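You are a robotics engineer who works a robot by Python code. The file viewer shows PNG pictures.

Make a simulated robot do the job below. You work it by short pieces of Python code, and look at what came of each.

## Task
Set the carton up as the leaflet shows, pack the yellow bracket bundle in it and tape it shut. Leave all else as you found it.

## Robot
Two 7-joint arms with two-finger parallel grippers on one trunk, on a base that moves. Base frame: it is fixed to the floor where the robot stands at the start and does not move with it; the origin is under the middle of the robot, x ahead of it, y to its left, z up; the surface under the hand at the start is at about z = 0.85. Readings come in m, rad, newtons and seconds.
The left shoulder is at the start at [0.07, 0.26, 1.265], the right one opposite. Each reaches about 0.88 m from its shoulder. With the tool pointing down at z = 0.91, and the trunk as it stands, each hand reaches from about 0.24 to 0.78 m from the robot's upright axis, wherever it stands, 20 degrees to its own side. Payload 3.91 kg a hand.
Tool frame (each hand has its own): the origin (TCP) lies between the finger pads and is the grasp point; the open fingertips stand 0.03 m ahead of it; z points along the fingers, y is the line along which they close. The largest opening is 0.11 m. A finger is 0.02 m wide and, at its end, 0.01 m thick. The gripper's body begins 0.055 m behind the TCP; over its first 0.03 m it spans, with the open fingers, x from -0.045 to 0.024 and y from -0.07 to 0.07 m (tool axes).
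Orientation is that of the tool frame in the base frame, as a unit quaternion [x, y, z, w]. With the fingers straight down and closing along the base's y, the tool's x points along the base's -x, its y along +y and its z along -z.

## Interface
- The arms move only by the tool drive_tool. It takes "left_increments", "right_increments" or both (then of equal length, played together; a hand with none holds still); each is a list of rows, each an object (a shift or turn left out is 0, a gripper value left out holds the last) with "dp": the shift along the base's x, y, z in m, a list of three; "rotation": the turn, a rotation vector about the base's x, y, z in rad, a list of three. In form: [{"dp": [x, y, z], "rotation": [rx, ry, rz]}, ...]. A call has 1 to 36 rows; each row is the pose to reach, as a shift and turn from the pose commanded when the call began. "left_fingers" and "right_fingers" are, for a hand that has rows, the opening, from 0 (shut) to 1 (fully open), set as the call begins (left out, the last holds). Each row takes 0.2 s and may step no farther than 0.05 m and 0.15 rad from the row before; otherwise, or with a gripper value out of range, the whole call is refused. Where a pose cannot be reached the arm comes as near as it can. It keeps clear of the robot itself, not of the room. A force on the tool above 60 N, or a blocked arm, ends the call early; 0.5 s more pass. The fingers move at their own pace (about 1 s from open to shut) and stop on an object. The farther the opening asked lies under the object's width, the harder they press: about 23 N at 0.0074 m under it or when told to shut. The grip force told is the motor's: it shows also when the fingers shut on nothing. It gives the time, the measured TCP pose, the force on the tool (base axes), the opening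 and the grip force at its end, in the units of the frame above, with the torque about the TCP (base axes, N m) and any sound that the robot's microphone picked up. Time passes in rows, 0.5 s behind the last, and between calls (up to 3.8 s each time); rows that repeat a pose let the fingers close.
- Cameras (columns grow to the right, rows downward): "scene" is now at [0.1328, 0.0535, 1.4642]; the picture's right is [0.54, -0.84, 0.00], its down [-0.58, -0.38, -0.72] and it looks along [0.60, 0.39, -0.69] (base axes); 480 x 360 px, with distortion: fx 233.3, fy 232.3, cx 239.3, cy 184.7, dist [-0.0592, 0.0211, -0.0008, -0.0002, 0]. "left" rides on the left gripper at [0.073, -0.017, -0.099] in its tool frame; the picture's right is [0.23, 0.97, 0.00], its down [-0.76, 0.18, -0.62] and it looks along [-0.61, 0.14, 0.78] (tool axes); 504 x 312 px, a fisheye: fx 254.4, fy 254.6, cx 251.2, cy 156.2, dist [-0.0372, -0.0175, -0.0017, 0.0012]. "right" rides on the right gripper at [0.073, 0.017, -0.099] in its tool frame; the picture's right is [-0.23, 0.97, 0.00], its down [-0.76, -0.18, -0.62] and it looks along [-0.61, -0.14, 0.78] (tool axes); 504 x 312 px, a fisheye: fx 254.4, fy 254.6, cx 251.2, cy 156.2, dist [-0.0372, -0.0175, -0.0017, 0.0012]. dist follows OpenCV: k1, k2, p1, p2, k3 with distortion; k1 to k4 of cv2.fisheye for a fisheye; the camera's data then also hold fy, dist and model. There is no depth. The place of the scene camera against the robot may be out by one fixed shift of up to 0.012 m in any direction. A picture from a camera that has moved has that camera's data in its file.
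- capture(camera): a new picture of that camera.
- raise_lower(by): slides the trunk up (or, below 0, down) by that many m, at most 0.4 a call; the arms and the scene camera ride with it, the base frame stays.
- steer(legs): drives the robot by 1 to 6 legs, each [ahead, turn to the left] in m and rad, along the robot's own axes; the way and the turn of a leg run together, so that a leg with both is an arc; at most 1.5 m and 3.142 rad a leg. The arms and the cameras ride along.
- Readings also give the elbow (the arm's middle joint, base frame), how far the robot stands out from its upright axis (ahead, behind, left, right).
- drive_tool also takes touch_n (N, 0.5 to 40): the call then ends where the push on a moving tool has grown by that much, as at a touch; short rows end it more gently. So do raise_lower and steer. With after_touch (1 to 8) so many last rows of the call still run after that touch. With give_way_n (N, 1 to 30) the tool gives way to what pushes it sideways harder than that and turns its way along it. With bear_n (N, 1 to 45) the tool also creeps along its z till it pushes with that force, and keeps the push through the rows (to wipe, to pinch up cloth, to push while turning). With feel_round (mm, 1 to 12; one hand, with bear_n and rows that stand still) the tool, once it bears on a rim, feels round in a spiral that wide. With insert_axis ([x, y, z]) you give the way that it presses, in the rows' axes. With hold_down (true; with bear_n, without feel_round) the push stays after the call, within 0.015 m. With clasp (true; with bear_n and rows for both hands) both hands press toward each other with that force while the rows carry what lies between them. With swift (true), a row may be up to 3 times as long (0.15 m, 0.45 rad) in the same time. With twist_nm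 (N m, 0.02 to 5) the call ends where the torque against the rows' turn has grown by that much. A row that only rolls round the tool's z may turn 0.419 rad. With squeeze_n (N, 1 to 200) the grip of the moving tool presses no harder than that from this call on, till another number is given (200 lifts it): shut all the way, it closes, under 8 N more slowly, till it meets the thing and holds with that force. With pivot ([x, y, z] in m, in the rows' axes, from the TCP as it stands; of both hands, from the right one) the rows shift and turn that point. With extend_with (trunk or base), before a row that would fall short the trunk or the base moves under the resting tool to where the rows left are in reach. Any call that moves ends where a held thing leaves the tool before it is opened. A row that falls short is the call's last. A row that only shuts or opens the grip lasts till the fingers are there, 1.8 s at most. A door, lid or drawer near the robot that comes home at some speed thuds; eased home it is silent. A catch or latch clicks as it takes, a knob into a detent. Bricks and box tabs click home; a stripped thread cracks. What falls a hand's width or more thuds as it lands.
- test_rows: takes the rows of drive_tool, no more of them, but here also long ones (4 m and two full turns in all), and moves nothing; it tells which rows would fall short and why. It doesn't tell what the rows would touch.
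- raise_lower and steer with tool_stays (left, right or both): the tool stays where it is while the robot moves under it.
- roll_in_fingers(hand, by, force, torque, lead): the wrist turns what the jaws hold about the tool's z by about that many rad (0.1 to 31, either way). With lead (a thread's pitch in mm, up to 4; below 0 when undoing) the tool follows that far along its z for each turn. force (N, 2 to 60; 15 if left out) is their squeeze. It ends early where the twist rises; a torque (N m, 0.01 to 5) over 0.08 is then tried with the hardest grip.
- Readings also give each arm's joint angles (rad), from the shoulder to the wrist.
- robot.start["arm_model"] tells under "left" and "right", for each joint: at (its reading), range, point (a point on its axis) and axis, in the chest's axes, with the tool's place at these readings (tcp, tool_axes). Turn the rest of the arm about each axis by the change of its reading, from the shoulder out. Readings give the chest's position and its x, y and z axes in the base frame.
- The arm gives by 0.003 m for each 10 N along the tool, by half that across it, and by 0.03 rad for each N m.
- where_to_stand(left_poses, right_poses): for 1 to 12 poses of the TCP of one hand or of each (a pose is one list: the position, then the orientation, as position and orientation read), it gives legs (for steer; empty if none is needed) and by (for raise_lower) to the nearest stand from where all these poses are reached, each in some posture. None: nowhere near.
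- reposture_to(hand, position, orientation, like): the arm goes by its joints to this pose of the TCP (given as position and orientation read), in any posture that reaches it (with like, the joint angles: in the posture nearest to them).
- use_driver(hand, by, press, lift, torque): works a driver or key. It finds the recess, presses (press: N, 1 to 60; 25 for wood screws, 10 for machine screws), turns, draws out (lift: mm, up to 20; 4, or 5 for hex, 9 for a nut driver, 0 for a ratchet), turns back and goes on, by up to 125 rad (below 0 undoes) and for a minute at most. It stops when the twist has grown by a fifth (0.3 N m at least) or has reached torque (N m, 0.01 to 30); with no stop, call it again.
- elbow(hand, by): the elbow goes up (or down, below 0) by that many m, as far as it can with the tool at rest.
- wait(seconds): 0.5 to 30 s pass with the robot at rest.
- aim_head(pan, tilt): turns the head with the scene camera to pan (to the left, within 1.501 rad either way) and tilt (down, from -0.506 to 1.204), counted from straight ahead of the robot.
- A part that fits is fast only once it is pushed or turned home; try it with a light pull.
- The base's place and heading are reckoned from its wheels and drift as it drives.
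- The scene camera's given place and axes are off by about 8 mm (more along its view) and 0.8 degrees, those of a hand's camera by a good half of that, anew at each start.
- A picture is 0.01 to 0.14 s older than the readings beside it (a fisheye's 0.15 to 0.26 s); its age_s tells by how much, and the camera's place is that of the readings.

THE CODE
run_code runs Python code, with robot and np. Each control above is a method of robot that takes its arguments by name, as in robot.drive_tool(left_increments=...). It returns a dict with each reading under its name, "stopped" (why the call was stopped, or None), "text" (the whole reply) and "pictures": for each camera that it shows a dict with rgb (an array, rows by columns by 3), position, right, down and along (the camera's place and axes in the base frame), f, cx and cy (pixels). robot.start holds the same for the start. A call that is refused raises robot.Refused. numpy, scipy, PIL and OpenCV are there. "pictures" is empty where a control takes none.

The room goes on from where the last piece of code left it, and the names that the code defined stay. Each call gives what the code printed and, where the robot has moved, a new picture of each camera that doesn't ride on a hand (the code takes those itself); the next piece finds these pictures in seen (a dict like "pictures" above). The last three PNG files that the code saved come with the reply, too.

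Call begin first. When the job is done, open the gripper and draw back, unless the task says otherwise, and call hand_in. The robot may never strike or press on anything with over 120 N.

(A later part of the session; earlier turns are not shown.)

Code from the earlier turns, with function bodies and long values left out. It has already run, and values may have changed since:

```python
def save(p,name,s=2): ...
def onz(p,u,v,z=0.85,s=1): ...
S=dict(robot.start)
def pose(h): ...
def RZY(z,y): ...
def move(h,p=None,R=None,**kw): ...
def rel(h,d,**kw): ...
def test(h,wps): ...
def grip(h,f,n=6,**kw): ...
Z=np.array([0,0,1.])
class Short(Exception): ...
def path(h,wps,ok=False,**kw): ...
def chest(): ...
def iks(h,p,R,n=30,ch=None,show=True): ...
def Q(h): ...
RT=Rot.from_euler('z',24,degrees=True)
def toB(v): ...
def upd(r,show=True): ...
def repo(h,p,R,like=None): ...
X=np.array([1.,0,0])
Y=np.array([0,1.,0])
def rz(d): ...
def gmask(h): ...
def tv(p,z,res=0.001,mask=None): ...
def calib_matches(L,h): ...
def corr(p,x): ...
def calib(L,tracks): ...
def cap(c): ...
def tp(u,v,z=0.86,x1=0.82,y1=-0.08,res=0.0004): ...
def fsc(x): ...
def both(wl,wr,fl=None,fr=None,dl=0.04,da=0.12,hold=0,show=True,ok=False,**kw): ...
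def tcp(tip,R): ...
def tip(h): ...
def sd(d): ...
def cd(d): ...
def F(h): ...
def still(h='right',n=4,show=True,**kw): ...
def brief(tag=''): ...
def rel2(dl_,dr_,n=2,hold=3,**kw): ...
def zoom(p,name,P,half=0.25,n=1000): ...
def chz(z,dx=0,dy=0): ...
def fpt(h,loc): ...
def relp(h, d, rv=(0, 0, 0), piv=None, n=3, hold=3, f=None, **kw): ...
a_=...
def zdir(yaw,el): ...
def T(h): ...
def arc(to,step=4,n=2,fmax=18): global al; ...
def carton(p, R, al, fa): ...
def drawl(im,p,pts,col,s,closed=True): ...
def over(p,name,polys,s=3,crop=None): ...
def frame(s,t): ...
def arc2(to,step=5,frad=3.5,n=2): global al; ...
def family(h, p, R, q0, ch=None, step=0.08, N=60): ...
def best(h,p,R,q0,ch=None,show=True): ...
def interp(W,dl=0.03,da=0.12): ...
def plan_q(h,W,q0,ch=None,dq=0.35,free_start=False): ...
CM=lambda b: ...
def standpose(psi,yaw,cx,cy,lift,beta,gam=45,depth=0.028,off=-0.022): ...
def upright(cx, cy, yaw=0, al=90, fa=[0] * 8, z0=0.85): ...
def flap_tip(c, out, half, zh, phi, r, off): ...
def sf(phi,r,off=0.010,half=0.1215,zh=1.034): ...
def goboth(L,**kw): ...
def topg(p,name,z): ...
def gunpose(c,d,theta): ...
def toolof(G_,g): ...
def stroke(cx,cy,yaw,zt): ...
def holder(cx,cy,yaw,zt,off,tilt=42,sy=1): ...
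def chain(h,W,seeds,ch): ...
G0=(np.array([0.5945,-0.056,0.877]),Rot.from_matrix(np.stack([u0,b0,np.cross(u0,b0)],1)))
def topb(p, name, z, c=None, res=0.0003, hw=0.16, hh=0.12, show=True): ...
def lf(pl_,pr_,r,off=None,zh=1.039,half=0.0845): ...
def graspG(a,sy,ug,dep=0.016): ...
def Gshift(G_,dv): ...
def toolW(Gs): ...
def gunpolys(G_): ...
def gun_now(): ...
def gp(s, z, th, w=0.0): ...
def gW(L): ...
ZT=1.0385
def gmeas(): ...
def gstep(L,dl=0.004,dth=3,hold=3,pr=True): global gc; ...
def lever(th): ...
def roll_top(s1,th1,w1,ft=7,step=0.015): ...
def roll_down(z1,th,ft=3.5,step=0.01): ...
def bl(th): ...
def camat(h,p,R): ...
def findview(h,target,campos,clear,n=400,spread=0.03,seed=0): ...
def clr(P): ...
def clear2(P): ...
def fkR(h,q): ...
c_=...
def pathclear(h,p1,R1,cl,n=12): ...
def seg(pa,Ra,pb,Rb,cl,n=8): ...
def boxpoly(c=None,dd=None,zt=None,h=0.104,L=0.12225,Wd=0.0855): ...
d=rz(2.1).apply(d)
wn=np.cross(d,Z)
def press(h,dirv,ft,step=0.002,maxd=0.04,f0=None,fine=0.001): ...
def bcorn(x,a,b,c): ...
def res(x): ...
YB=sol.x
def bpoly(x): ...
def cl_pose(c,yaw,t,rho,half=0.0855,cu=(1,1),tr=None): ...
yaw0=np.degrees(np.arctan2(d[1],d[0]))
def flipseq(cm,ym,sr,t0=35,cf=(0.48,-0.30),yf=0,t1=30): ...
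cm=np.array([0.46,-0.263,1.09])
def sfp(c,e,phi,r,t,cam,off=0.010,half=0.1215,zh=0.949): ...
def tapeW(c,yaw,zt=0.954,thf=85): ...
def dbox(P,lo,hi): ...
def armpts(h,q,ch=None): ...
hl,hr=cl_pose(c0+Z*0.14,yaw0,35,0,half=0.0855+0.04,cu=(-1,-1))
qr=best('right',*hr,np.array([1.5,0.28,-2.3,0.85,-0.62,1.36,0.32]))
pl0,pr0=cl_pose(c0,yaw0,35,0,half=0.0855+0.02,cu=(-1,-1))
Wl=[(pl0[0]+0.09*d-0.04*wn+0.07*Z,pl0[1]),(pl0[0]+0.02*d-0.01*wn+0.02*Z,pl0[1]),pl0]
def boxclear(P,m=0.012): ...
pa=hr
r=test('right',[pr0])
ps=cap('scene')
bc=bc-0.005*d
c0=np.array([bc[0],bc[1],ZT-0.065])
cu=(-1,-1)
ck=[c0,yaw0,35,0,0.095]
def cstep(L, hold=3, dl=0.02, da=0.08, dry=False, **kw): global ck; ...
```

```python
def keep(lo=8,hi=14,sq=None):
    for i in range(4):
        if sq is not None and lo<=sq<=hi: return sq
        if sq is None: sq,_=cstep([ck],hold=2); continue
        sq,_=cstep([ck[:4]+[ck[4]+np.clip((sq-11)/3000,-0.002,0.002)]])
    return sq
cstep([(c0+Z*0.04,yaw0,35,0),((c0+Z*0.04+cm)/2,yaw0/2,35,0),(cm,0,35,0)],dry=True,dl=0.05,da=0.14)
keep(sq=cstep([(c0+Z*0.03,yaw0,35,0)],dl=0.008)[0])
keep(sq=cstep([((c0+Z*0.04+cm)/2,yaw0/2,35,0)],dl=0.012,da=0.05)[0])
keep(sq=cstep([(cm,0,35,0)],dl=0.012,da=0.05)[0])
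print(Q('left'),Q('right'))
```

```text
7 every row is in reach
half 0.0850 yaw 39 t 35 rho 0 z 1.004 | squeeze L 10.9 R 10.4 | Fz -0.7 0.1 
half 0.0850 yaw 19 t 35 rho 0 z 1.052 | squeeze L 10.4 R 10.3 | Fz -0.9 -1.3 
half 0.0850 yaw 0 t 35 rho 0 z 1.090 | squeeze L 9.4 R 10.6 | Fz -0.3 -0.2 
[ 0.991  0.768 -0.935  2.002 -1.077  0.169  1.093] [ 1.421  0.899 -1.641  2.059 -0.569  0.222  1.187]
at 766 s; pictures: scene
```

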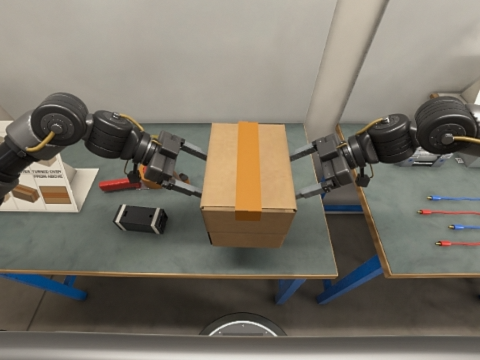

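```python
for t in (27,18,9,0):
    keep(sq=cstep([(cm,0,t,0)],dl=0.008,da=0.04)[0])
print(Q('left'),Q('right'))
cstep([(cm,0,0,-180)],dry=True,da=0.14)
```

```text
half 0.0850 yaw 0 t 27 rho 0 z 1.090 | squeeze L 9.1 R 8.2 | Fz 0.9 -0.6 
half 0.0850 yaw 0 t 18 rho 0 z 1.090 | squeeze L 8.5 R 8.5 | Fz -1.0 -0.1 
half 0.0850 yaw 0 t 9 rho 0 z 1.090 | squeeze L 9.1 R 8.8 | Fz -1.8 0.0 
half 0.0850 yaw 0 t 0 rho 0 z 1.090 | squeeze L 8.5 R 8.7 | Fz -0.3 -0.6 
[ 0.595  0.761 -0.798  1.803 -0.663  0.59   0.785] [ 0.974  0.922 -1.529  1.85  -0.023  0.634  0.995]
23 every row is in reach
at 772 s; pictures: scene
```

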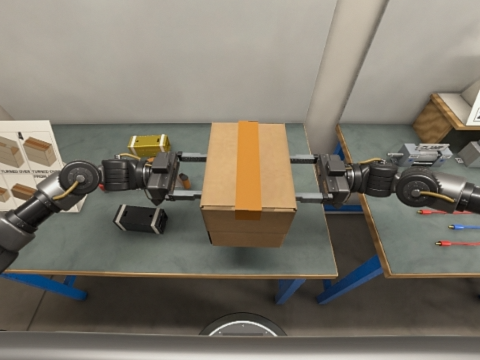

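```python
cstep([ck[:4]+[0.0845]])
for rho in (-45,-90):
    keep(sq=cstep([(cm,0,0,rho)],da=0.07)[0])
ps=cap('scene'); save(ps,'a.png')
for rho in (-135,-180):
    keep(sq=cstep([(cm,0,0,rho)],da=0.07)[0])
print(Q('left'),Q('right'))
```

```text
half 0.0845 yaw 0 t 0 rho 0 z 1.090 | squeeze L 11.3 R 10.9 | Fz -0.7 0.0 
half 0.0845 yaw 0 t 0 rho -45 z 1.090 | squeeze L 11.3 R 10.9 | Fz 0.6 -0.9 
half 0.0845 yaw 0 t 0 rho -90 z 1.090 | squeeze L 10.8 R 10.5 | Fz -0.5 -1.2 
half 0.0845 yaw 0 t 0 rho -135 z 1.090 | squeeze L 11.0 R 11.4 | Fz 0.1 -1.6 
half 0.0845 yaw 0 t 0 rho -180 z 1.090 | squeeze L 11.1 R 12.4 | Fz -0.5 0.5 
[ 0.813  0.86  -1.227  1.815 -0.291  0.641 -2.236] [ 1.211  0.895 -1.932  1.841  0.284  0.62  -2.044]
at 786 s; pictures: scene, a.png
```

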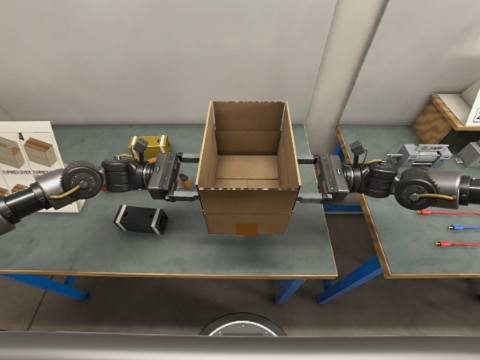

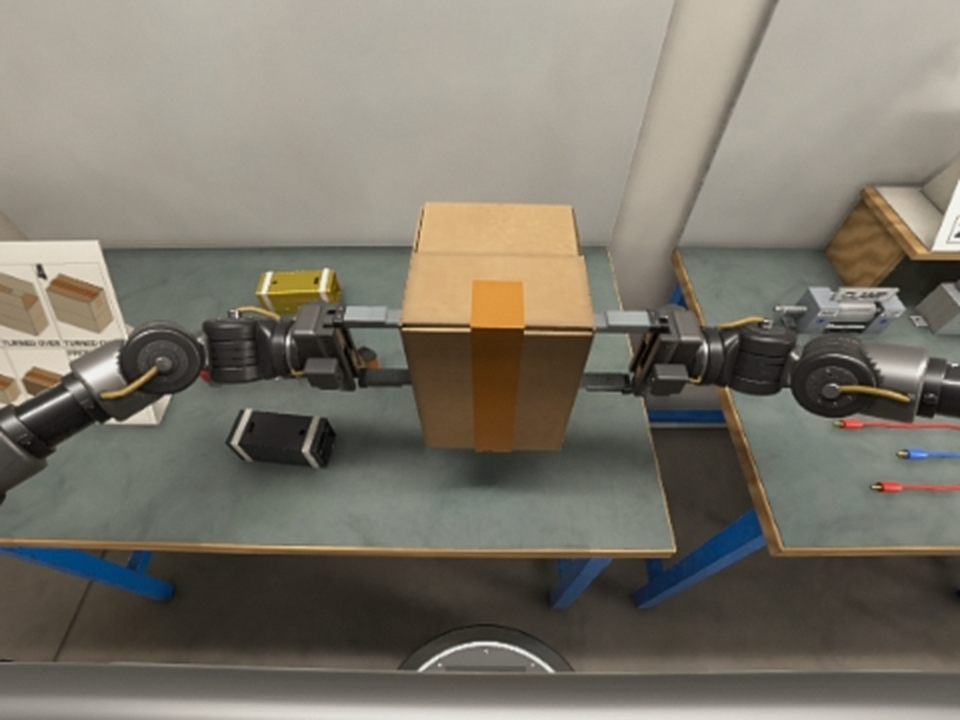

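```python
for t in (-12,-24,-35):
    keep(sq=cstep([(cm,0,t,-180)],dl=0.008,da=0.05)[0])
cf=np.array([0.485,-0.305,0.915])
cstep([(cf+Z*0.015,36,-35,-180)],dry=True,dl=0.04,da=0.12)
keep(sq=cstep([((cm+cf)/2,18,-35,-180)],dl=0.012,da=0.05)[0])
keep(sq=cstep([(cf+Z*0.015,36,-35,-180)],dl=0.012,da=0.05)[0])
print(Q('left'),Q('right'))
```

```text
half 0.0845 yaw 0 t -12 rho -180 z 1.090 | squeeze L 9.3 R 9.5 | Fz -0.8 0.1 
half 0.0845 yaw 0 t -24 rho -180 z 1.090 | squeeze L 11.1 R 11.3 | Fz -1.5 -1.5 
half 0.0845 yaw 0 t -35 rho -180 z 1.090 | squeeze L 10.8 R 10.2 | Fz 0.0 0.2 
6 every row is in reach
half 0.0845 yaw 18 t -35 rho -180 z 1.002 | squeeze L 11.3 R 10.6 | Fz -0.6 -0.4 
half 0.0845 yaw 36 t -35 rho -180 z 0.930 | squeeze L 11.2 R 10.8 | Fz 0.4 -0.6 
[ 0.658  0.684 -1.414  2.122 -0.187 -0.703 -2.182] [ 1.428  0.3   -2.354  0.929 -0.255  1.23  -2.503]
at 796 s; pictures: scene
```

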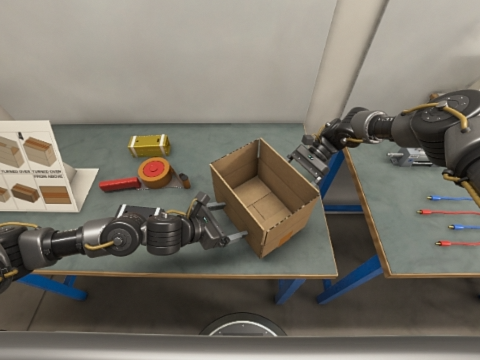

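```python
for i in range(14):
    sq,fz=cstep([(ck[0]-Z*(0.003 if i<2 else 0.0015),36,-35,-180)],hold=2)
    if fz>2.0: break
for hf in (0.0865,0.089,0.095): cstep([ck[:4]+[hf]],dl=0.003)
cstep([(ck[0]+Z*0.03,36,-35,-180,0.115)],dl=0.012)
print(ck)
```

```text
half 0.0845 yaw 36 t -35 rho -180 z 0.927 | squeeze L 10.6 R 11.2 | Fz -1.8 -0.3 
half 0.0845 yaw 36 t -35 rho -180 z 0.924 | squeeze L 11.7 R 11.2 | Fz -1.8 -0.5 
half 0.0845 yaw 36 t -35 rho -180 z 0.923 | squeeze L 11.2 R 11.1 | Fz -0.8 0.4 
half 0.0845 yaw 36 t -35 rho -180 z 0.921 | squeeze L 10.1 R 10.4 | Fz -0.8 -0.8 
half 0.0845 yaw 36 t -35 rho -180 z 0.920 | squeeze L 10.4 R 11.1 | Fz -1.3 -0.8 
half 0.0845 yaw 36 t -35 rho -180 z 0.918 | squeeze L 11.3 R 13.2 | Fz 0.5 -0.3 
half 0.0845 yaw 36 t -35 rho -180 z 0.917 | squeeze L 9.0 R 11.5 | Fz 2.0 0.8 
half 0.0865 yaw 36 t -35 rho -180 z 0.917 | squeeze L 5.8 R 6.9 | Fz 0.5 0.6 
half 0.0890 yaw 36 t -35 rho -180 z 0.917 | squeeze L 0.3 R 0.4 | Fz -0.4 0.3 
half 0.0950 yaw 36 t -35 rho -180 z 0.917 | squeeze L -0.1 R 0.3 | Fz 0.1 -0.3 
half 0.1150 yaw 36 t -35 rho -180 z 0.947 | squeeze L 0.5 R -0.4 | Fz -0.4 -0.7 
[array([ 0.485 , -0.305 ,  0.9465]), 36, -35, -180, 0.115]
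at 805 s; pictures: scene
```

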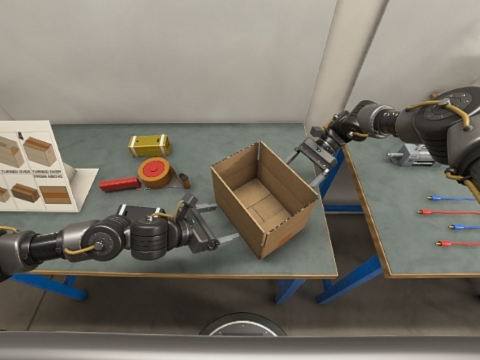

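```python
upd(robot.raise_lower(by=0.08),False)
bc=np.array([0.485,-0.305,0]); d=rz(36).apply(X); wn=np.cross(d,Z); ZT=0.954
ps=cap('scene'); over(ps,'a.png',boxpoly(zt=1.039,h=0.085)+boxpoly(),s=6,crop=(190,130,340,280))
def pinchW(c0,y0,c1,y1,z,side,sy,n=5,tilt=0):
    o=[]
    for t in np.linspace(0,1,n):
        dd=rz(y0+(y1-y0)*t).apply(X); ww=np.cross(dd,Z); c=c0+(c1-c0)*t
        o.append((np.array([c[0],c[1],z])+side*0.084*ww,RZY(-Z*cd(tilt)+dd*sd(tilt),sy*ww)))
    return o
c1=np.array([0.49,-0.275,0])
for h,side in(('right',1),('left',-1)):
  for sy in(1,-1):
    Wk=pinchW(bc,36,c1,90,1.025,side,sy); Wk=[(Wk[0][0]+0.07*Z,Wk[0][1])]+Wk
    seeds=[o_[0] for o_ in iks(h,*Wk[0],n=10,show=False)]; m,qs=chain(h,Wk,seeds,None)
    print(h,sy,len(seeds),'m %.2f'%m,'' if qs is None else (np.round(qs[0],2),np.round(qs[-1],2)))
print(Q('right'),Q('left'))
```

```text
right 1 1 m 0.27 (array([ 1.67,  0.23, -1.97,  1.58, -1.2 ,  0.09, -0.84]), array([ 1.5 , -0.11, -2.02,  1.02, -1.15,  0.17, -1.95]))
right -1 0 m -1.00 
left 1 1 m 0.24 (array([ 1.69,  0.02, -1.96,  1.8 , -1.17,  0.03,  0.82]), array([ 1.48, -0.08, -1.93,  1.69, -1.23, -0.13,  1.75]))
left -1 1 m 0.29 (array([ 1.73, -0.  , -2.01,  1.81, -1.11,  0.05, -2.31]), array([ 1.51, -0.1 , -1.98,  1.7 , -1.18, -0.11, -1.37]))
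[ 1.445  0.305 -2.389  0.862 -0.211  1.323 -2.484] [ 0.649  0.764 -1.401  2.218 -0.188 -0.712 -2.166]
at 807 s; pictures: scene, a.png
```

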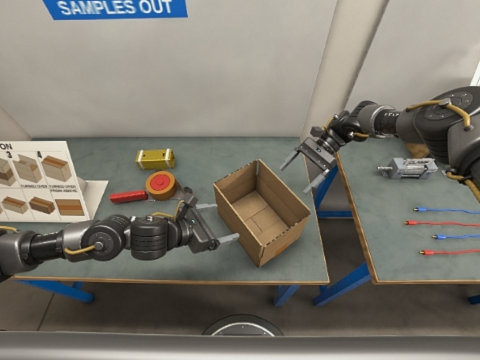

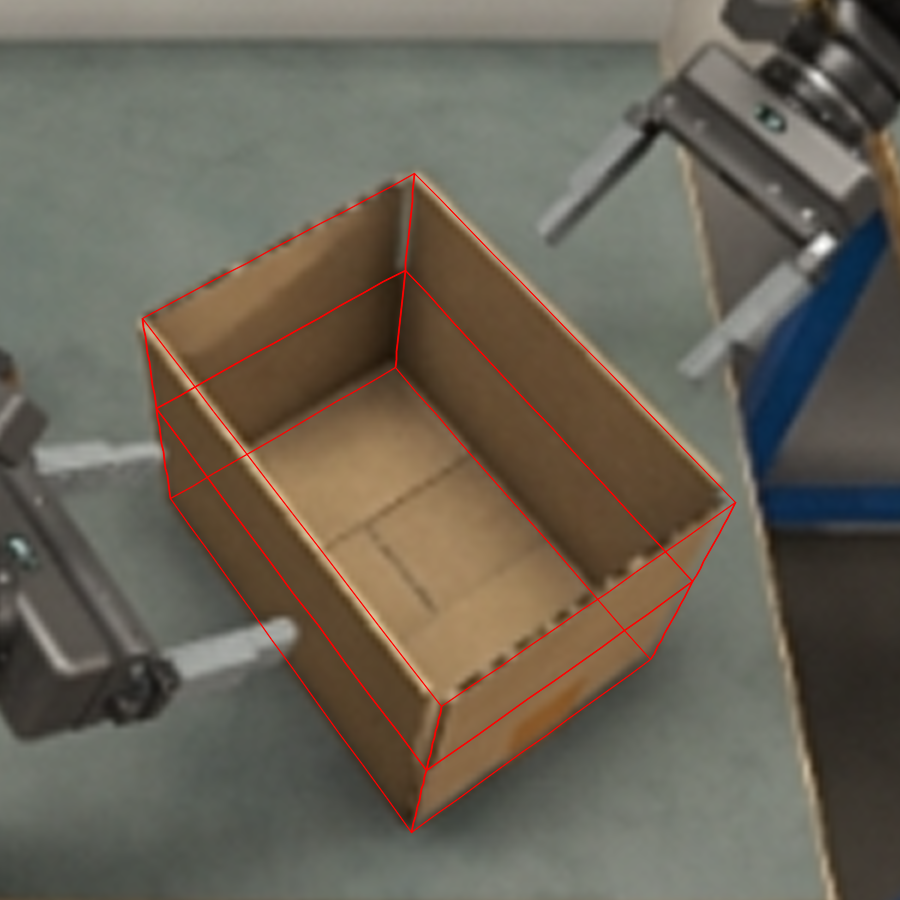

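```python
eb=rz(YB[2]).apply(Y); nb=np.cross(eb,Z)
def bundle_grasp(tilt,sy,z=0.885): return np.array([YB[0],YB[1],z]),RZY(-Z*cd(tilt)+eb*sd(tilt),sy*nb)
for dx in (0,0.04,0.08):
  for cz in (1.36,1.28,1.20,1.12):
    row=[]
    for tilt in (0,15):
      for sy in(1,-1):
        o_=iks('left',*bundle_grasp(tilt,sy),n=6,ch=chz(cz,dx),show=False); row.append(o_[0][1] if o_ else -1)
    print(dx,cz,np.round(row,2))
p_,R_=bundle_grasp(0,1)
print(robot.where_to_stand(left_poses=[toB(p_).tolist()+(RT*R_).as_quat().tolist()])['text'] if False else '')
print(S['robot x, y, heading'],S['stands out'])
```

```text
0 1.36 [-1 -1 -1 -1]
0 1.28 [-1 -1 -1 -1]
0 1.2 [-1 -1 -1 -1]
0 1.12 [-1 -1 -1 -1]
0.04 1.36 [-1 -1 -1 -1]
0.04 1.28 [-1 -1 -1 -1]
0.04 1.2 [0.35 0.34 0.38 0.34]
0.04 1.12 [ 0.25  0.14 -1.    0.14]
0.08 1.36 [ 0.21  0.22 -1.    0.23]
0.08 1.28 [0.42 0.36 0.46 0.39]
0.08 1.2 [0.16 0.11 0.25 0.33]
0.08 1.12 [ 0.12 -1.    0.24  0.3 ]

[0.1034, -0.2431, 0.426] [0.727, 0.284, 0.57, 0.434]
at 807 s; pictures: none, as the robot has not moved
```

```python
pL,RL_=pose('left')
Rb1=bundle_grasp(0,1)[1]; Rb2=bundle_grasp(0,-1)[1]
for R_ in (Rb1,Rb2): print(R_.as_matrix()[:,0], best('left',np.array([0.50,0.0,1.10]),R_,Q('left')))
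path('left',[(pL+np.array([0.03,0.07,0.04]),RL_)])
Wk=pinchW(bc,36,c1,90,1.025,1,1); hov=(Wk[0][0]+0.07*Z,Wk[0][1])
pR,RR_=pose('right'); Wr=[(pR+np.array([0,0,0.09]),RR_),(hov[0]+0.03*Z,hov[1]),hov]
r=test('right',Wr)
if 'fall short' not in r['text']:
    path('right',Wr,f=0.35,hold=2); print(Q('right'))
    pr=cap('right'); over(pr,'a.png',boxpoly(zt=1.039,h=0.085),s=2)
```

```text
best [ 1.79  0.55 -2.15  1.84 -1.08  0.06  1.31] m 0.39 elb z 1.47 range 1.53..1.40
[-0.0733  0.9973  0.    ] [ 1.7909  0.5533 -2.1502  1.8366 -1.0781  0.0638  1.3054]
  best [ 1.81  0.54 -2.19  1.84 -1.05  0.07 -1.83] m 0.38 elb z 1.48 range 1.53..1.40
[ 0.0733 -0.9973  0.    ] [ 1.8103  0.5426 -2.1866  1.8403 -1.047   0.0728 -1.8274]
t=808.0 stop=None
 l p=[ 0.4297 -0.1172  1.0848] F=[ 0.5  0.3 -0.5] T=[-0.02  0.02  0.01] op=0.0989 gf=0.1
 r p=[ 0.5704 -0.422   1.0433] F=[ 0.5  0.1 -0.2] T=[ 0.01 -0.04  0.  ] op=0.0994 gf=0.0
every row is in reach
t=812.7 stop=None
 l p=[ 0.43   -0.1173  1.0845] F=[ 0.5 -0.   1. ] T=[ 0.04 -0.01  0.03] op=0.0989 gf=0.0
 r p=[ 0.5346 -0.3734  1.0962] F=[-0.1  1.2 -0.7] T=[-0.06  0.02 -0.03] op=0.0388 gf=0.0
[ 1.77   0.175 -2.162  1.607 -1.011  0.176 -0.771]
at 813 s; pictures: scene, a.png
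```

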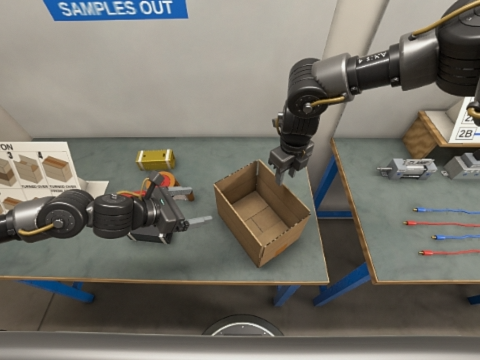

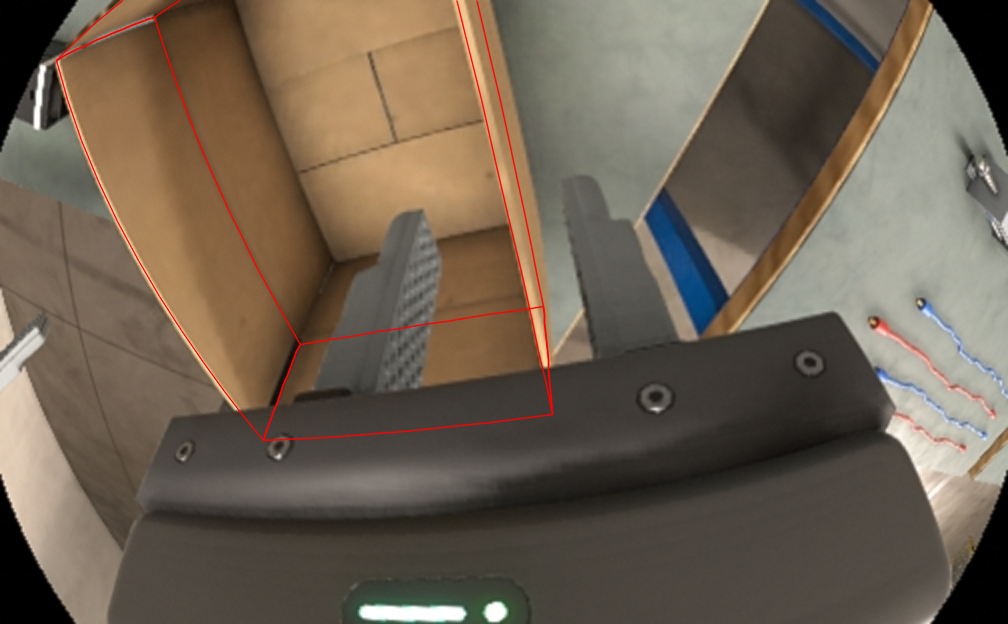

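```python
r=test('left',[(np.array([0.50,0.0,1.12]),Rb2)])
if 'fall short' not in r['text']: path('left',[(np.array([0.50,0.0,1.12]),Rb2)]); print(Q('left'))
test('right',Wk)
path('right',[Wk[0]],dl=0.02,hold=2)
grip('right',0.0)
Wk=pinchW(bc,36,c1,90,1.026,1,1,n=10)
path('right',Wk[1:],dl=0.01,da=0.05,hold=3); print(Q('right'))
```

```text
every row is in reach
t=815.2 stop=None
 l p=[0.5006 0.0003 1.1209] F=[-0.9 -0.3 -0.4] T=[ 0.    0.01 -0.01] op=0.0989 gf=0.1
 r p=[ 0.5342 -0.3737  1.0965] F=[-0.   0.9  0.1] T=[-0.01 -0.01  0.  ] op=0.0388 gf=0.0
[ 1.686  0.62  -1.861  1.834 -1.33   0.033 -1.876]
every row is in reach
t=816.6 stop=None
 l p=[0.5007 0.0002 1.1206] F=[-0.7 -0.7  0.5] T=[ 0.03 -0.01  0.02] op=0.0989 gf=0.1
 r p=[ 0.5341 -0.3739  1.0243] F=[-0.2 -0.   0.1] T=[-0.02 -0.02 -0.01] op=0.0388 gf=0.0
t=818.4 stop=None
 l p=[ 0.5006 -0.      1.1206] F=[-0.1  0.4 -0.4] T=[ 0.03 -0.   -0.01] op=0.0989 gf=0.0
 r p=[ 0.5342 -0.3739  1.0244] F=[ 0.8 -1.2 -0.2] T=[ 0.01  0.03 -0.04] op=0.0030 gf=22.9
t=824.5 stop=None
 l p=[0.5007 0.0002 1.1204] F=[ 0.1 -0.5  0.5] T=[ 0.03 -0.03  0.02] op=0.0989 gf=0.1
 r p=[ 0.5744 -0.2753  1.027 ] F=[-0.2  0.4 -0.1] T=[-0.05 -0.04  0.  ] op=0.0030 gf=22.8
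[ 1.573 -0.131 -2.192  1.077 -0.998  0.283 -1.834]
at 825 s; pictures: scene
```

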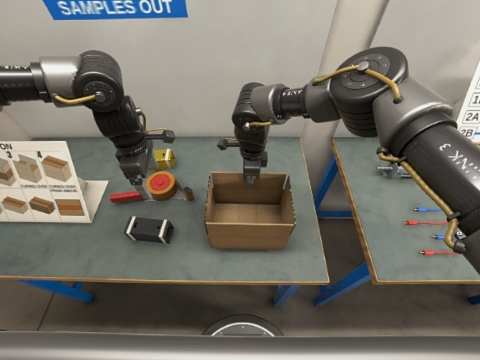

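```python
grip('right',0.3)
rel('right',[0,0,0.08],dl=0.025)
bc=c1.copy(); d=rz(90).apply(X); wn=np.cross(d,Z)
move('right',np.array([0.50,-0.30,1.14]),pose('right')[1],f=1.0,hold=4)
pr=cap('right'); over(pr,'a.png',boxpoly(zt=1.039,h=0.085)+boxpoly(),s=2)
move('right',np.array([0.47,-0.53,1.16]),pose('right')[1],hold=2); print(Q('right'))
ps=cap('scene'); over(ps,'b.png',boxpoly(zt=1.039,h=0.085)+boxpoly(),s=7,crop=(185,150,325,265))
```

```text
t=826.3 stop=None
 l p=[0.5005 0.0001 1.1206] F=[0.  0.3 0.5] T=[-0.04  0.01  0.  ] op=0.0989 gf=0.1
 r p=[ 0.5745 -0.2752  1.0269] F=[-0.9 -0.6  0.2] T=[ 0.01 -0.   -0.02] op=0.0328 gf=0.1
t=827.7 stop=None
 l p=[0.5005 0.     1.1206] F=[0.4 0.2 0.1] T=[ 0.01  0.02 -0.01] op=0.0989 gf=0.0
 r p=[ 0.575  -0.2735  1.1063] F=[0.3 0.2 0.7] T=[ 0.    0.   -0.02] op=0.0328 gf=0.1
t=829.3 stop=None
 l p=[0.5004 0.0001 1.1207] F=[-0.1  1.  -0.5] T=[ 0.01 -0.03  0.  ] op=0.0989 gf=0.0
 r p=[ 0.4998 -0.299   1.1385] F=[0.1 0.3 0.1] T=[-0.02  0.01  0.02] op=0.1095 gf=0.1
t=831.4 stop=None
 l p=[0.5006 0.0001 1.1206] F=[-0.2  1.3  0.5] T=[ 0.02  0.   -0.01] op=0.0989 gf=0.0
 r p=[ 0.4693 -0.5317  1.1621] F=[0.  1.1 0.3] T=[0.04 0.02 0.05] op=0.1095 gf=0.0
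[ 1.925  0.663 -2.103  2.037 -1.168  0.117 -1.805]
at 831 s; pictures: scene, a.png, b.png
```

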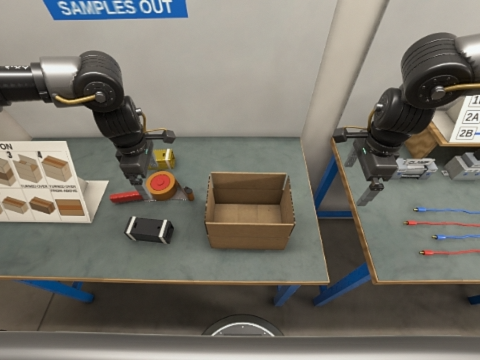

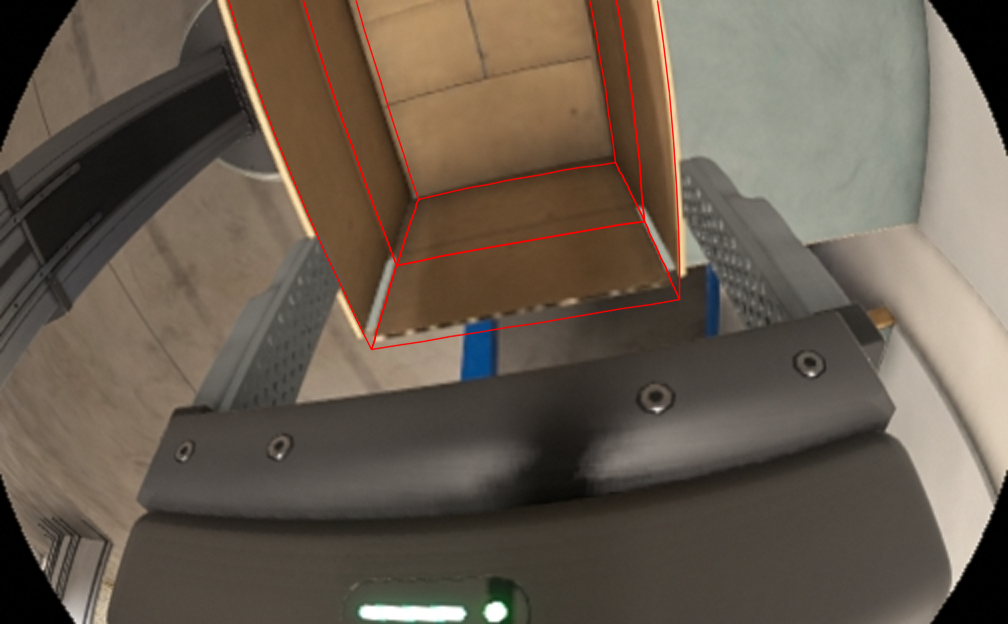

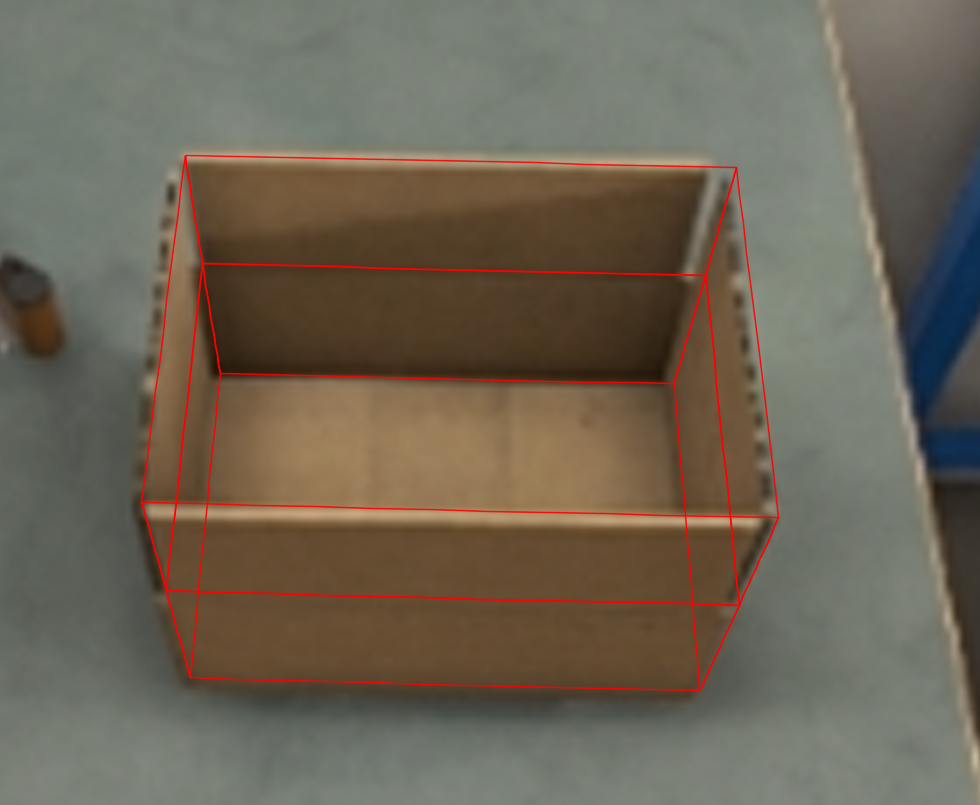

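```python
bc=np.array([0.4895,-0.272,0])
def chr_(z,a):
    c,Rc=chest(); c=c.copy(); c[2]=z
    return c,(rz(a).as_matrix()@Rc if isinstance(Rc,np.ndarray) else rz(a)*Rc)
Rpl=RZY(-Z,-X)
Wb=[(np.array([0.62,0.05,1.06]),Rb2),(np.array([YB[0],YB[1],0.97]),Rb2),bundle_grasp(0,-1),(np.array([YB[0],YB[1],0.97]),Rb2),(np.array([0.64,0.0,1.09]),Rb2),(np.array([bc[0],bc[1],1.10]),Rpl),(np.array([bc[0],bc[1],1.0]),Rpl),(np.array([bc[0],bc[1],0.89]),Rpl)]
for a in (-12,-16,-20,-25):
    row=[]
    for cz in (1.36,1.32,1.28,1.24):
        m,qs=chain('left',Wb,[Q('left')],chr_(cz,a)); row.append(m)
    print(a,np.round(row,2))
```

```text
-12 [-1 -1 -1 -1]
-16 [-1 -1 -1 -1]
-20 [-1 -1 -1 -1]
-25 [-1 -1 -1 -1]
at 831 s; pictures: none, as the robot has not moved
```

```python
for a,cz in ((-16,1.28),(-22,1.30),(-22,1.24),(-30,1.32)):
    row=[]
    for w_ in Wb:
        o_=iks('left',*w_,n=8,ch=chr_(cz,a),show=False); row.append(o_[0][1] if o_ else -1)
    print(a,cz,np.round(row,2))
for dx,cz in ((0.08,1.32),(0.08,1.28),(0.10,1.34)):
    row=[]
    for w_ in Wb:
        o_=iks('left',*w_,n=8,ch=chz(cz,dx),show=False); row.append(o_[0][1] if o_ else -1)
    print('fwd',dx,cz,np.round(row,2))
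```

```text
-16 1.28 [0.33 0.17 0.44 0.17 0.26 0.28 0.28 0.29]
-22 1.3 [0.39 0.2  0.39 0.2  0.35 0.25 0.27 0.28]
-22 1.24 [0.38 0.27 0.22 0.27 0.34 0.24 0.26 0.27]
-30 1.32 [0.43 0.31 0.38 0.31 0.41 0.21 0.24 0.27]
fwd 0.08 1.32 [0.22 0.21 0.5  0.21 0.24 0.34 0.31 0.27]
fwd 0.08 1.28 [0.2  0.1  0.36 0.1  0.22 0.35 0.32 0.29]
fwd 0.1 1.34 [0.22 0.19 0.47 0.19 0.24 0.33 0.3  0.27]
at 831 s; pictures: none, as the robot has not moved
```

```python
print(S['robot x, y, heading']); HEAD0=S['robot x, y, heading'][2]
upd(robot.steer(legs=[[0,-0.384]])); print(S['robot x, y, heading'],S['chest position'])
path('left',[(np.array([0.60,0.03,1.16]),Rb2)]); print(Q('left'))
upd(robot.raise_lower(by=-0.14)); print(S['chest position'],Q('left'))
test('left',[(np.array([YB[0],YB[1],0.98]),Rb2),bundle_grasp(0,-1)])
```

```text
[0.1034, -0.2431, 0.426]
t=833.6 stop=None
 l p=[ 0.5627 -0.213   1.1211] F=[-0.5 -0.1  0.4] T=[ 0.    0.03 -0.02] op=0.0989 gf=0.0
 r p=[ 0.3316 -0.6935  1.1616] F=[-0.5  0.2  0.1] T=[ 0.01 -0.01  0.  ] op=0.1095 gf=0.3
[0.1048, -0.2411, 0.038] [-0.0036 -0.2629  1.4202]
t=835.7 stop=None
 l p=[0.6003 0.0303 1.1583] F=[-0.1 -0.9 -0.1] T=[ 0.01 -0.01  0.01] op=0.0989 gf=0.0
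 r p=[ 0.3308 -0.6941  1.1616] F=[-0.  -1.1  0.1] T=[ 0.02 -0.01  0.02] op=0.1095 gf=0.1
[ 1.908  1.155 -2.059  1.798 -1.363  0.093 -2.075]
t=838.0 stop=None
 l p=[0.599  0.0313 1.0187] F=[ 0.4 -0.4  0.7] T=[0.01 0.03 0.01] op=0.0989 gf=0.0
 r p=[ 0.3306 -0.6942  1.0235] F=[ 0.2 -0.8  0.3] T=[-0.01  0.02  0.02] op=0.1095 gf=0.0
[-0.0045 -0.2632  1.2845] [ 1.906  1.157 -2.056  1.798 -1.367  0.093 -2.066]
every row is in reach
at 838 s; pictures: scene
```

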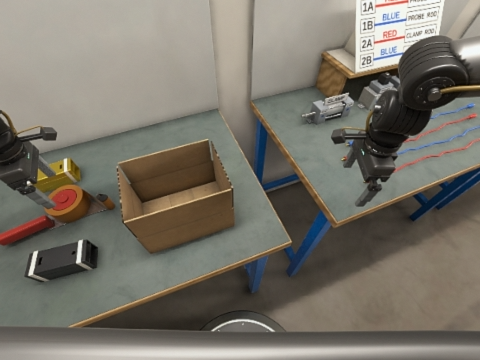

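```python
path('left',[(np.array([YB[0],YB[1],0.975]),Rb2)],f=0.82,hold=4); print(Q('left'))
pl=cap('left'); over(pl,'a.png',bpoly(YB)+gunpolys(G0),s=2)
upd(robot.aim_head(pan=0.45,tilt=0.85),False)
```

```text
t=840.3 stop=None
 l p=[0.7624 0.1094 0.9761] F=[-0.3 -0.3  0.2] T=[-0.03  0.03  0.01] op=0.0900 gf=0.1
 r p=[ 0.3309 -0.6942  1.0231] F=[0.6 0.5 0.7] T=[ 0.04 -0.04 -0.04] op=0.1095 gf=0.0
[ 1.63   0.726 -2.349  0.56  -1.166  0.634 -2.745]
at 842 s; pictures: scene, a.png
```

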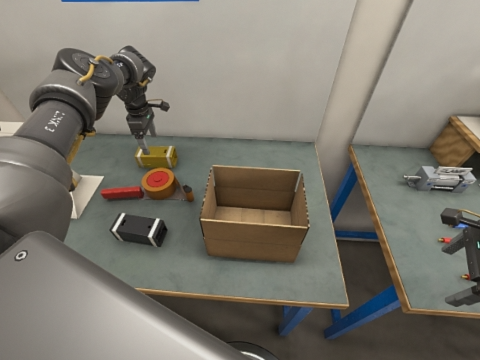

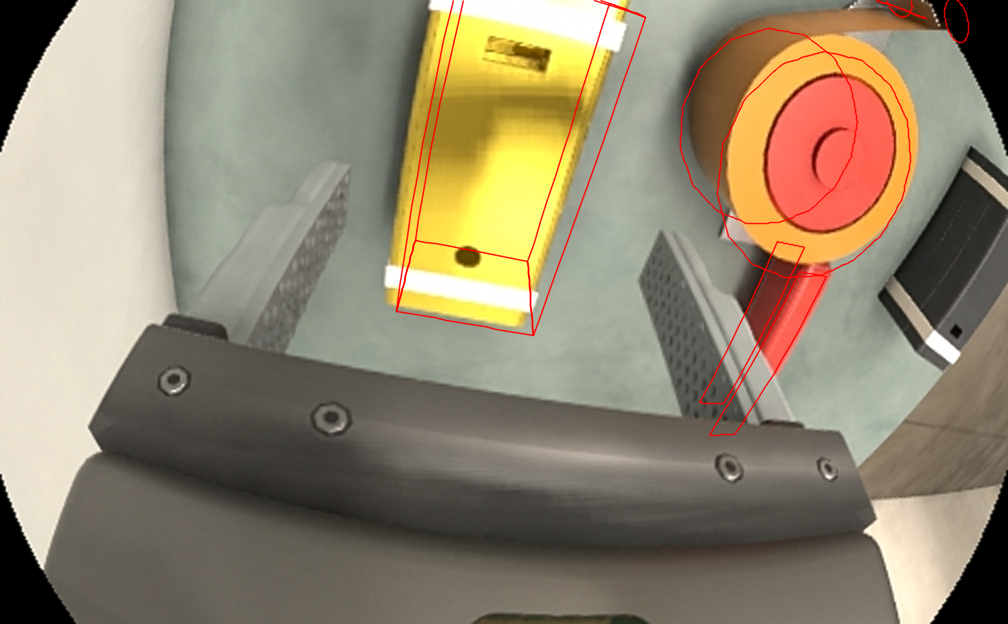

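```python
a_,b_=onz(pl,np.array([390,300])/2,0.908),onz(pl,np.array([520,327])/2,0.908); c_,d_=onz(pl,np.array([430,2])/2,0.908),onz(pl,np.array([627,2])/2,0.908)
print(a_,b_,c_,d_)
gx=(a_[0]+b_[0]+c_[0]+d_[0])/4; gy=(a_[1]+b_[1])/2-0.07; print(gx,gy)
move('left',np.array([gx,gy,0.95]),Rb2)
path('left',[(np.array([gx,gy,0.894]),Rb2)],dl=0.012,hold=2)
grip('left',0.0)
rel('left',[0,0,0.03],dl=0.008,hold=4)
pl=cap('left'); save(pl,'a.png')
```

```text
Traceback (most recent call last):
  File "code155", line 1, in <module>
    a_,b_=onz(pl,np.array([390,300])/2,0.908),onz(pl,np.array([520,327])/2,0.908); c_,d_=onz(pl,np.array([430,2])/2,0.908),onz(pl,np.array([627,2])/2,0.908)
          ~~~^^^^^^^^^^^^^^^^^^^^^^^^^^^^^^^^
  File "code2", line 29, in onz
    w=ray(p,u,v); return p['position']+w*(z-p['position'][2])/w[2]
  File "code2", line 19, in ray
    pt=np.array([[[u,v]]],float)
ValueError: setting an array element with a sequence. The requested array has an inhomogeneous shape after 3 dimensions. The detected shape was (1, 1, 2) + inhomogeneous part.
at 842 s; pictures: none, as the robot has not moved
```

```python
a_,b_,c_,d_=[onz(pl,u/2,v/2,0.908) for u,v in((390,300),(520,327),(430,2),(627,2))]
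print(a_,b_,c_,d_)
gx=(a_[0]+b_[0]+c_[0]+d_[0])/4; gy=(a_[1]+b_[1])/2-0.07; print(gx,gy)
assert abs(gx-YB[0])<0.01 and abs(gy-YB[1])<0.015
move('left',np.array([gx,gy,0.95]),Rb2)
path('left',[(np.array([gx,gy,0.894]),Rb2)],dl=0.012,hold=2)
grip('left',0.0)
rel('left',[0,0,0.03],dl=0.008,hold=4)
pl=cap('left'); save(pl,'a.png')
```

```text
[0.7905 0.1784 0.908 ] [0.7337 0.1761 0.908 ] [0.8031 0.0576 0.908 ] [0.7444 0.0373 0.908 ]
0.7679272785637498 0.10724010428523989
t=843.1 stop=None
 l p=[0.7679 0.1084 0.9478] F=[-1.   0.7 -0.9] T=[-0.01  0.    0.02] op=0.0900 gf=0.1
 r p=[ 0.332  -0.6943  1.022 ] F=[-0.5 -0.9  0.4] T=[ 0.01 -0.   -0.02] op=0.1095 gf=0.1
t=845.3 stop=None
 l p=[0.7682 0.1062 0.8944] F=[1.  0.6 0.2] T=[ 0.01 -0.   -0.02] op=0.0900 gf=0.1
 r p=[ 0.332  -0.6944  1.0219] F=[-0.5  0.2  0.1] T=[-0.01 -0.03 -0.03] op=0.1095 gf=0.0
t=847.1 stop=None
 l p=[0.7694 0.1081 0.8953] F=[-2.3 -0.3  1.5] T=[ 0.05 -0.14 -0.01] op=0.0596 gf=22.7
 r p=[ 0.332  -0.6944  1.0219] F=[0.1 0.4 0.3] T=[-0.03  0.01  0.01] op=0.1095 gf=0.1
t=849.6 stop=None
 l p=[0.7689 0.1075 0.9261] F=[-0.8 -0.5 -9. ] T=[ 0.04 -0.03  0.02] op=0.0596 gf=22.5
 r p=[ 0.3316 -0.6929  1.0199] F=[-1.   0.2  0.1] T=[ 0.   -0.02 -0.02] op=0.1095 gf=0.1
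at 850 s; pictures: scene, a.png
```

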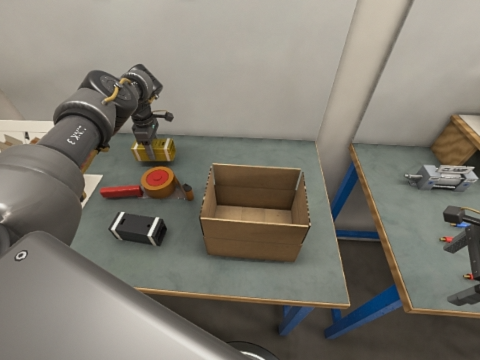

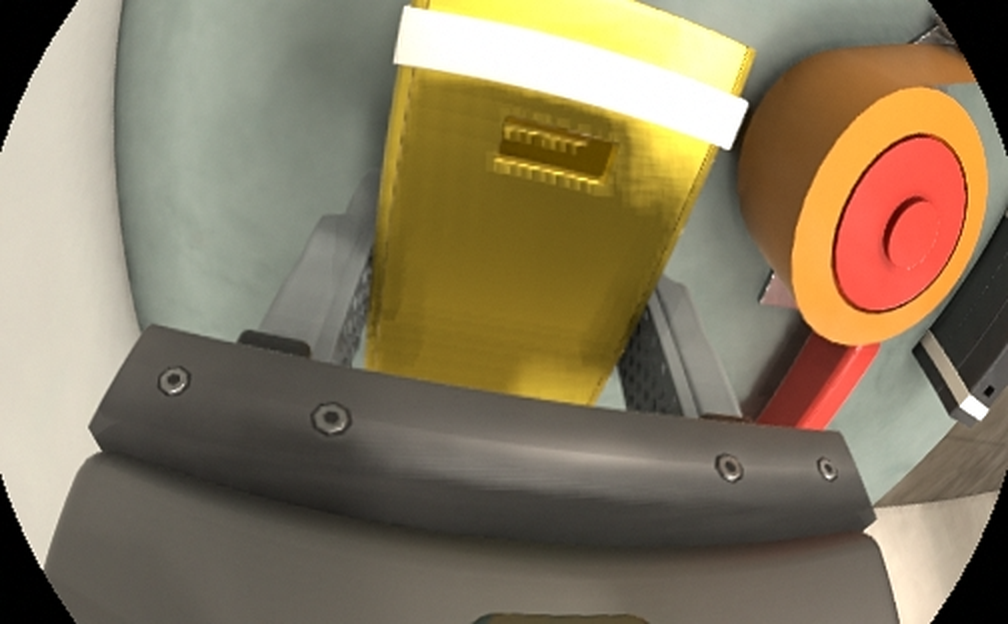

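```python
Wc=[(np.array([0.755,0.10,0.98]),Rb2),(np.array([0.66,0.02,1.09]),Rb2),(np.array([0.58,-0.08,1.115]),Rb2),(np.array([bc[0],bc[1],1.115]),Rpl)]
r=test('left',Wc+[(np.array([bc[0],bc[1],0.9]),Rpl)])
if 'fall short' not in r['text']:
    path('left',Wc,dl=0.018,hold=4); print(Q('left'))
    pl=cap('left'); over(pl,'a.png',boxpoly(zt=1.039,h=0.085)+boxpoly(),s=2)
    ps=cap('scene'); over(ps,'b.png',boxpoly(zt=1.039,h=0.085)+boxpoly(),s=5,crop=(170,80,340,275))
```

```text
every row is in reach
Traceback (most recent call last):
  File "code157", line 4, in <module>
    path('left',Wc,dl=0.018,hold=4); print(Q('left'))
    ~~~~^^^^^^^^^^^^^^^^^^^^^^^^^^^
  File "code9", line 5, in path
    r=_path(h,wps,**kw)
  File "code3", line 34, in path
    return upd(robot.drive_tool(**a,**kw),show)
               ~~~~~~~~~~~~~~~~^^^^^^^^^^
Refused: the rows must be a list of 1 to 36 entries
at 850 s; pictures: scene
```

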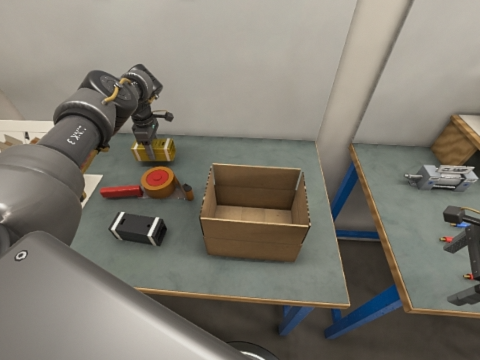

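```python
path('left',Wc[:2],dl=0.018)
path('left',Wc[2:],dl=0.018,hold=4); print(Q('left'))
pl=cap('left'); over(pl,'a.png',boxpoly(zt=1.039,h=0.085)+boxpoly(),s=2)
ps=cap('scene'); over(ps,'b.png',boxpoly(zt=1.039,h=0.085)+boxpoly(),s=5,crop=(170,80,340,275))
```

```text
t=852.9 stop=None
 l p=[0.6587 0.0195 1.0903] F=[ 0.1 -0.  -9. ] T=[ 0.01  0.01 -0.01] op=0.0596 gf=22.6
 r p=[ 0.3313 -0.6933  1.0197] F=[-0.1  0.1  0.2] T=[-0.01 -0.03  0.02] op=0.1095 gf=0.0
t=858.7 stop=None
 l p=[ 0.4891 -0.2725  1.1127] F=[-0.5  0.  -8.1] T=[-0.01  0.02 -0.01] op=0.0596 gf=22.9
 r p=[ 0.3311 -0.6948  1.0223] F=[ 0.3 -0.3  0.2] T=[ 0.01 -0.01  0.02] op=0.1095 gf=0.1
[ 2.058  0.442 -1.941  2.063 -1.232  0.314 -1.169]
at 859 s; pictures: scene, a.png, b.png
```

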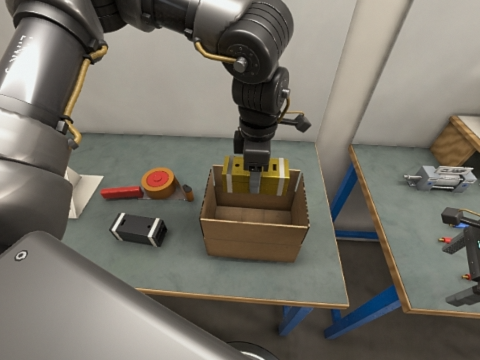

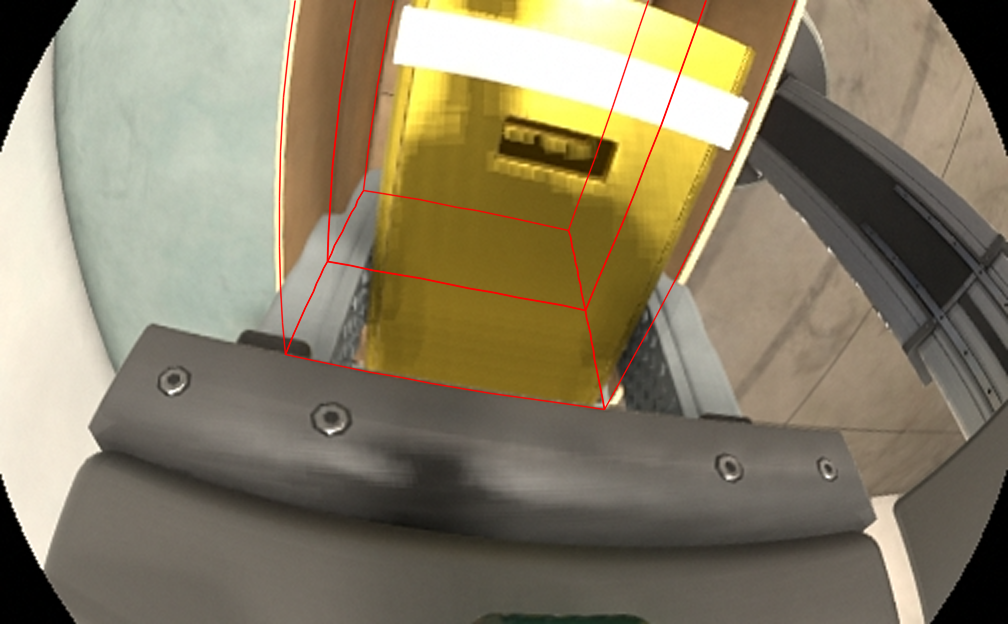

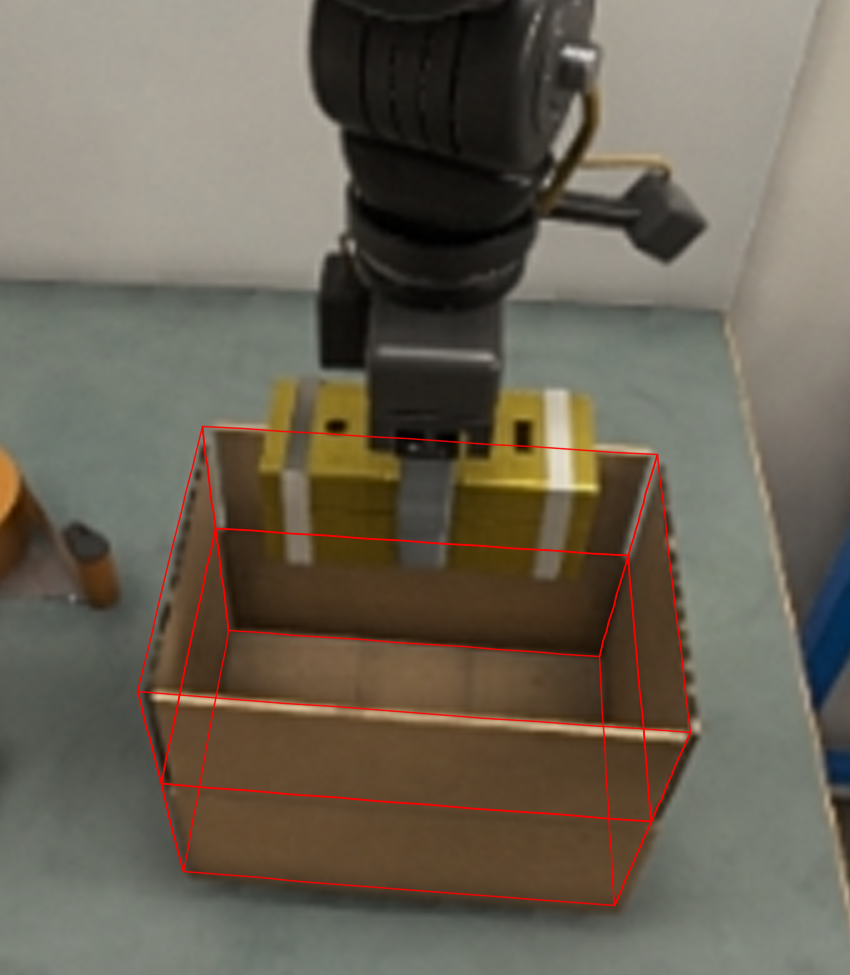

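```python
for z in (1.06,1.01,0.97,0.94,0.915):
    path('left',[(np.array([bc[0],bc[1],z]),Rpl)],dl=0.012,hold=3)
    assert np.linalg.norm(F('left')-np.array([0,0,-8.7]))<3
f=press('left',-Z,8,step=0.002,maxd=0.025,f0=np.array([0,0,-8.7]))
print(Q('left'))
```

```text
t=860.3 stop=None
 l p=[ 0.4908 -0.2723  1.061 ] F=[ 0.3  0.9 -9.1] T=[ 0.02 -0.01 -0.04] op=0.0596 gf=22.7
 r p=[ 0.3309 -0.6949  1.0224] F=[ 0.5 -0.  -1.4] T=[ 0.03 -0.    0.  ] op=0.1095 gf=0.2
t=862.0 stop=None
 l p=[ 0.4896 -0.2716  1.0097] F=[-0.8  0.5 -9.6] T=[0.05 0.01 0.  ] op=0.0596 gf=22.7
 r p=[ 0.331  -0.6948  1.0224] F=[ 0.2 -0.5  0.2] T=[-0.    0.02  0.04] op=0.1095 gf=0.1
t=863.5 stop=None
 l p=[ 0.4889 -0.2718  0.9715] F=[-0.5 -0.8 -9.6] T=[-0.04  0.02  0.  ] op=0.0596 gf=22.8
 r p=[ 0.3309 -0.6948  1.0224] F=[-0.1 -0.1 -1.1] T=[ 0.   -0.02  0.01] op=0.1095 gf=0.1
t=864.8 stop=None
 l p=[ 0.4891 -0.2714  0.9389] F=[-0.6 -0.1 -9.7] T=[-0.01  0.01  0.01] op=0.0596 gf=22.6
 r p=[ 0.3311 -0.6948  1.0225] F=[ 0.3 -0.  -0.1] T=[-0.03  0.    0.02] op=0.1095 gf=0.0
t=865.9 stop=None
 l p=[ 0.4899 -0.2724  0.9152] F=[ 0.1  0.2 -9.8] T=[-0.04  0.01  0.01] op=0.0596 gf=22.6
 r p=[ 0.331  -0.6948  1.0224] F=[ 0.1 -0.2  0.3] T=[-0.03  0.03 -0.02] op=0.1095 gf=0.1
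  0.0140 F 4.6 [ 0.4899 -0.2725  0.9024]
  0.0150 F 7.1 [ 0.4899 -0.2722  0.9013]
  0.0160 F 9.5 [ 0.4899 -0.2721  0.9013]
[ 1.634  0.374 -2.126  1.892 -1.047 -0.105 -1.283]
at 873 s; pictures: scene
```

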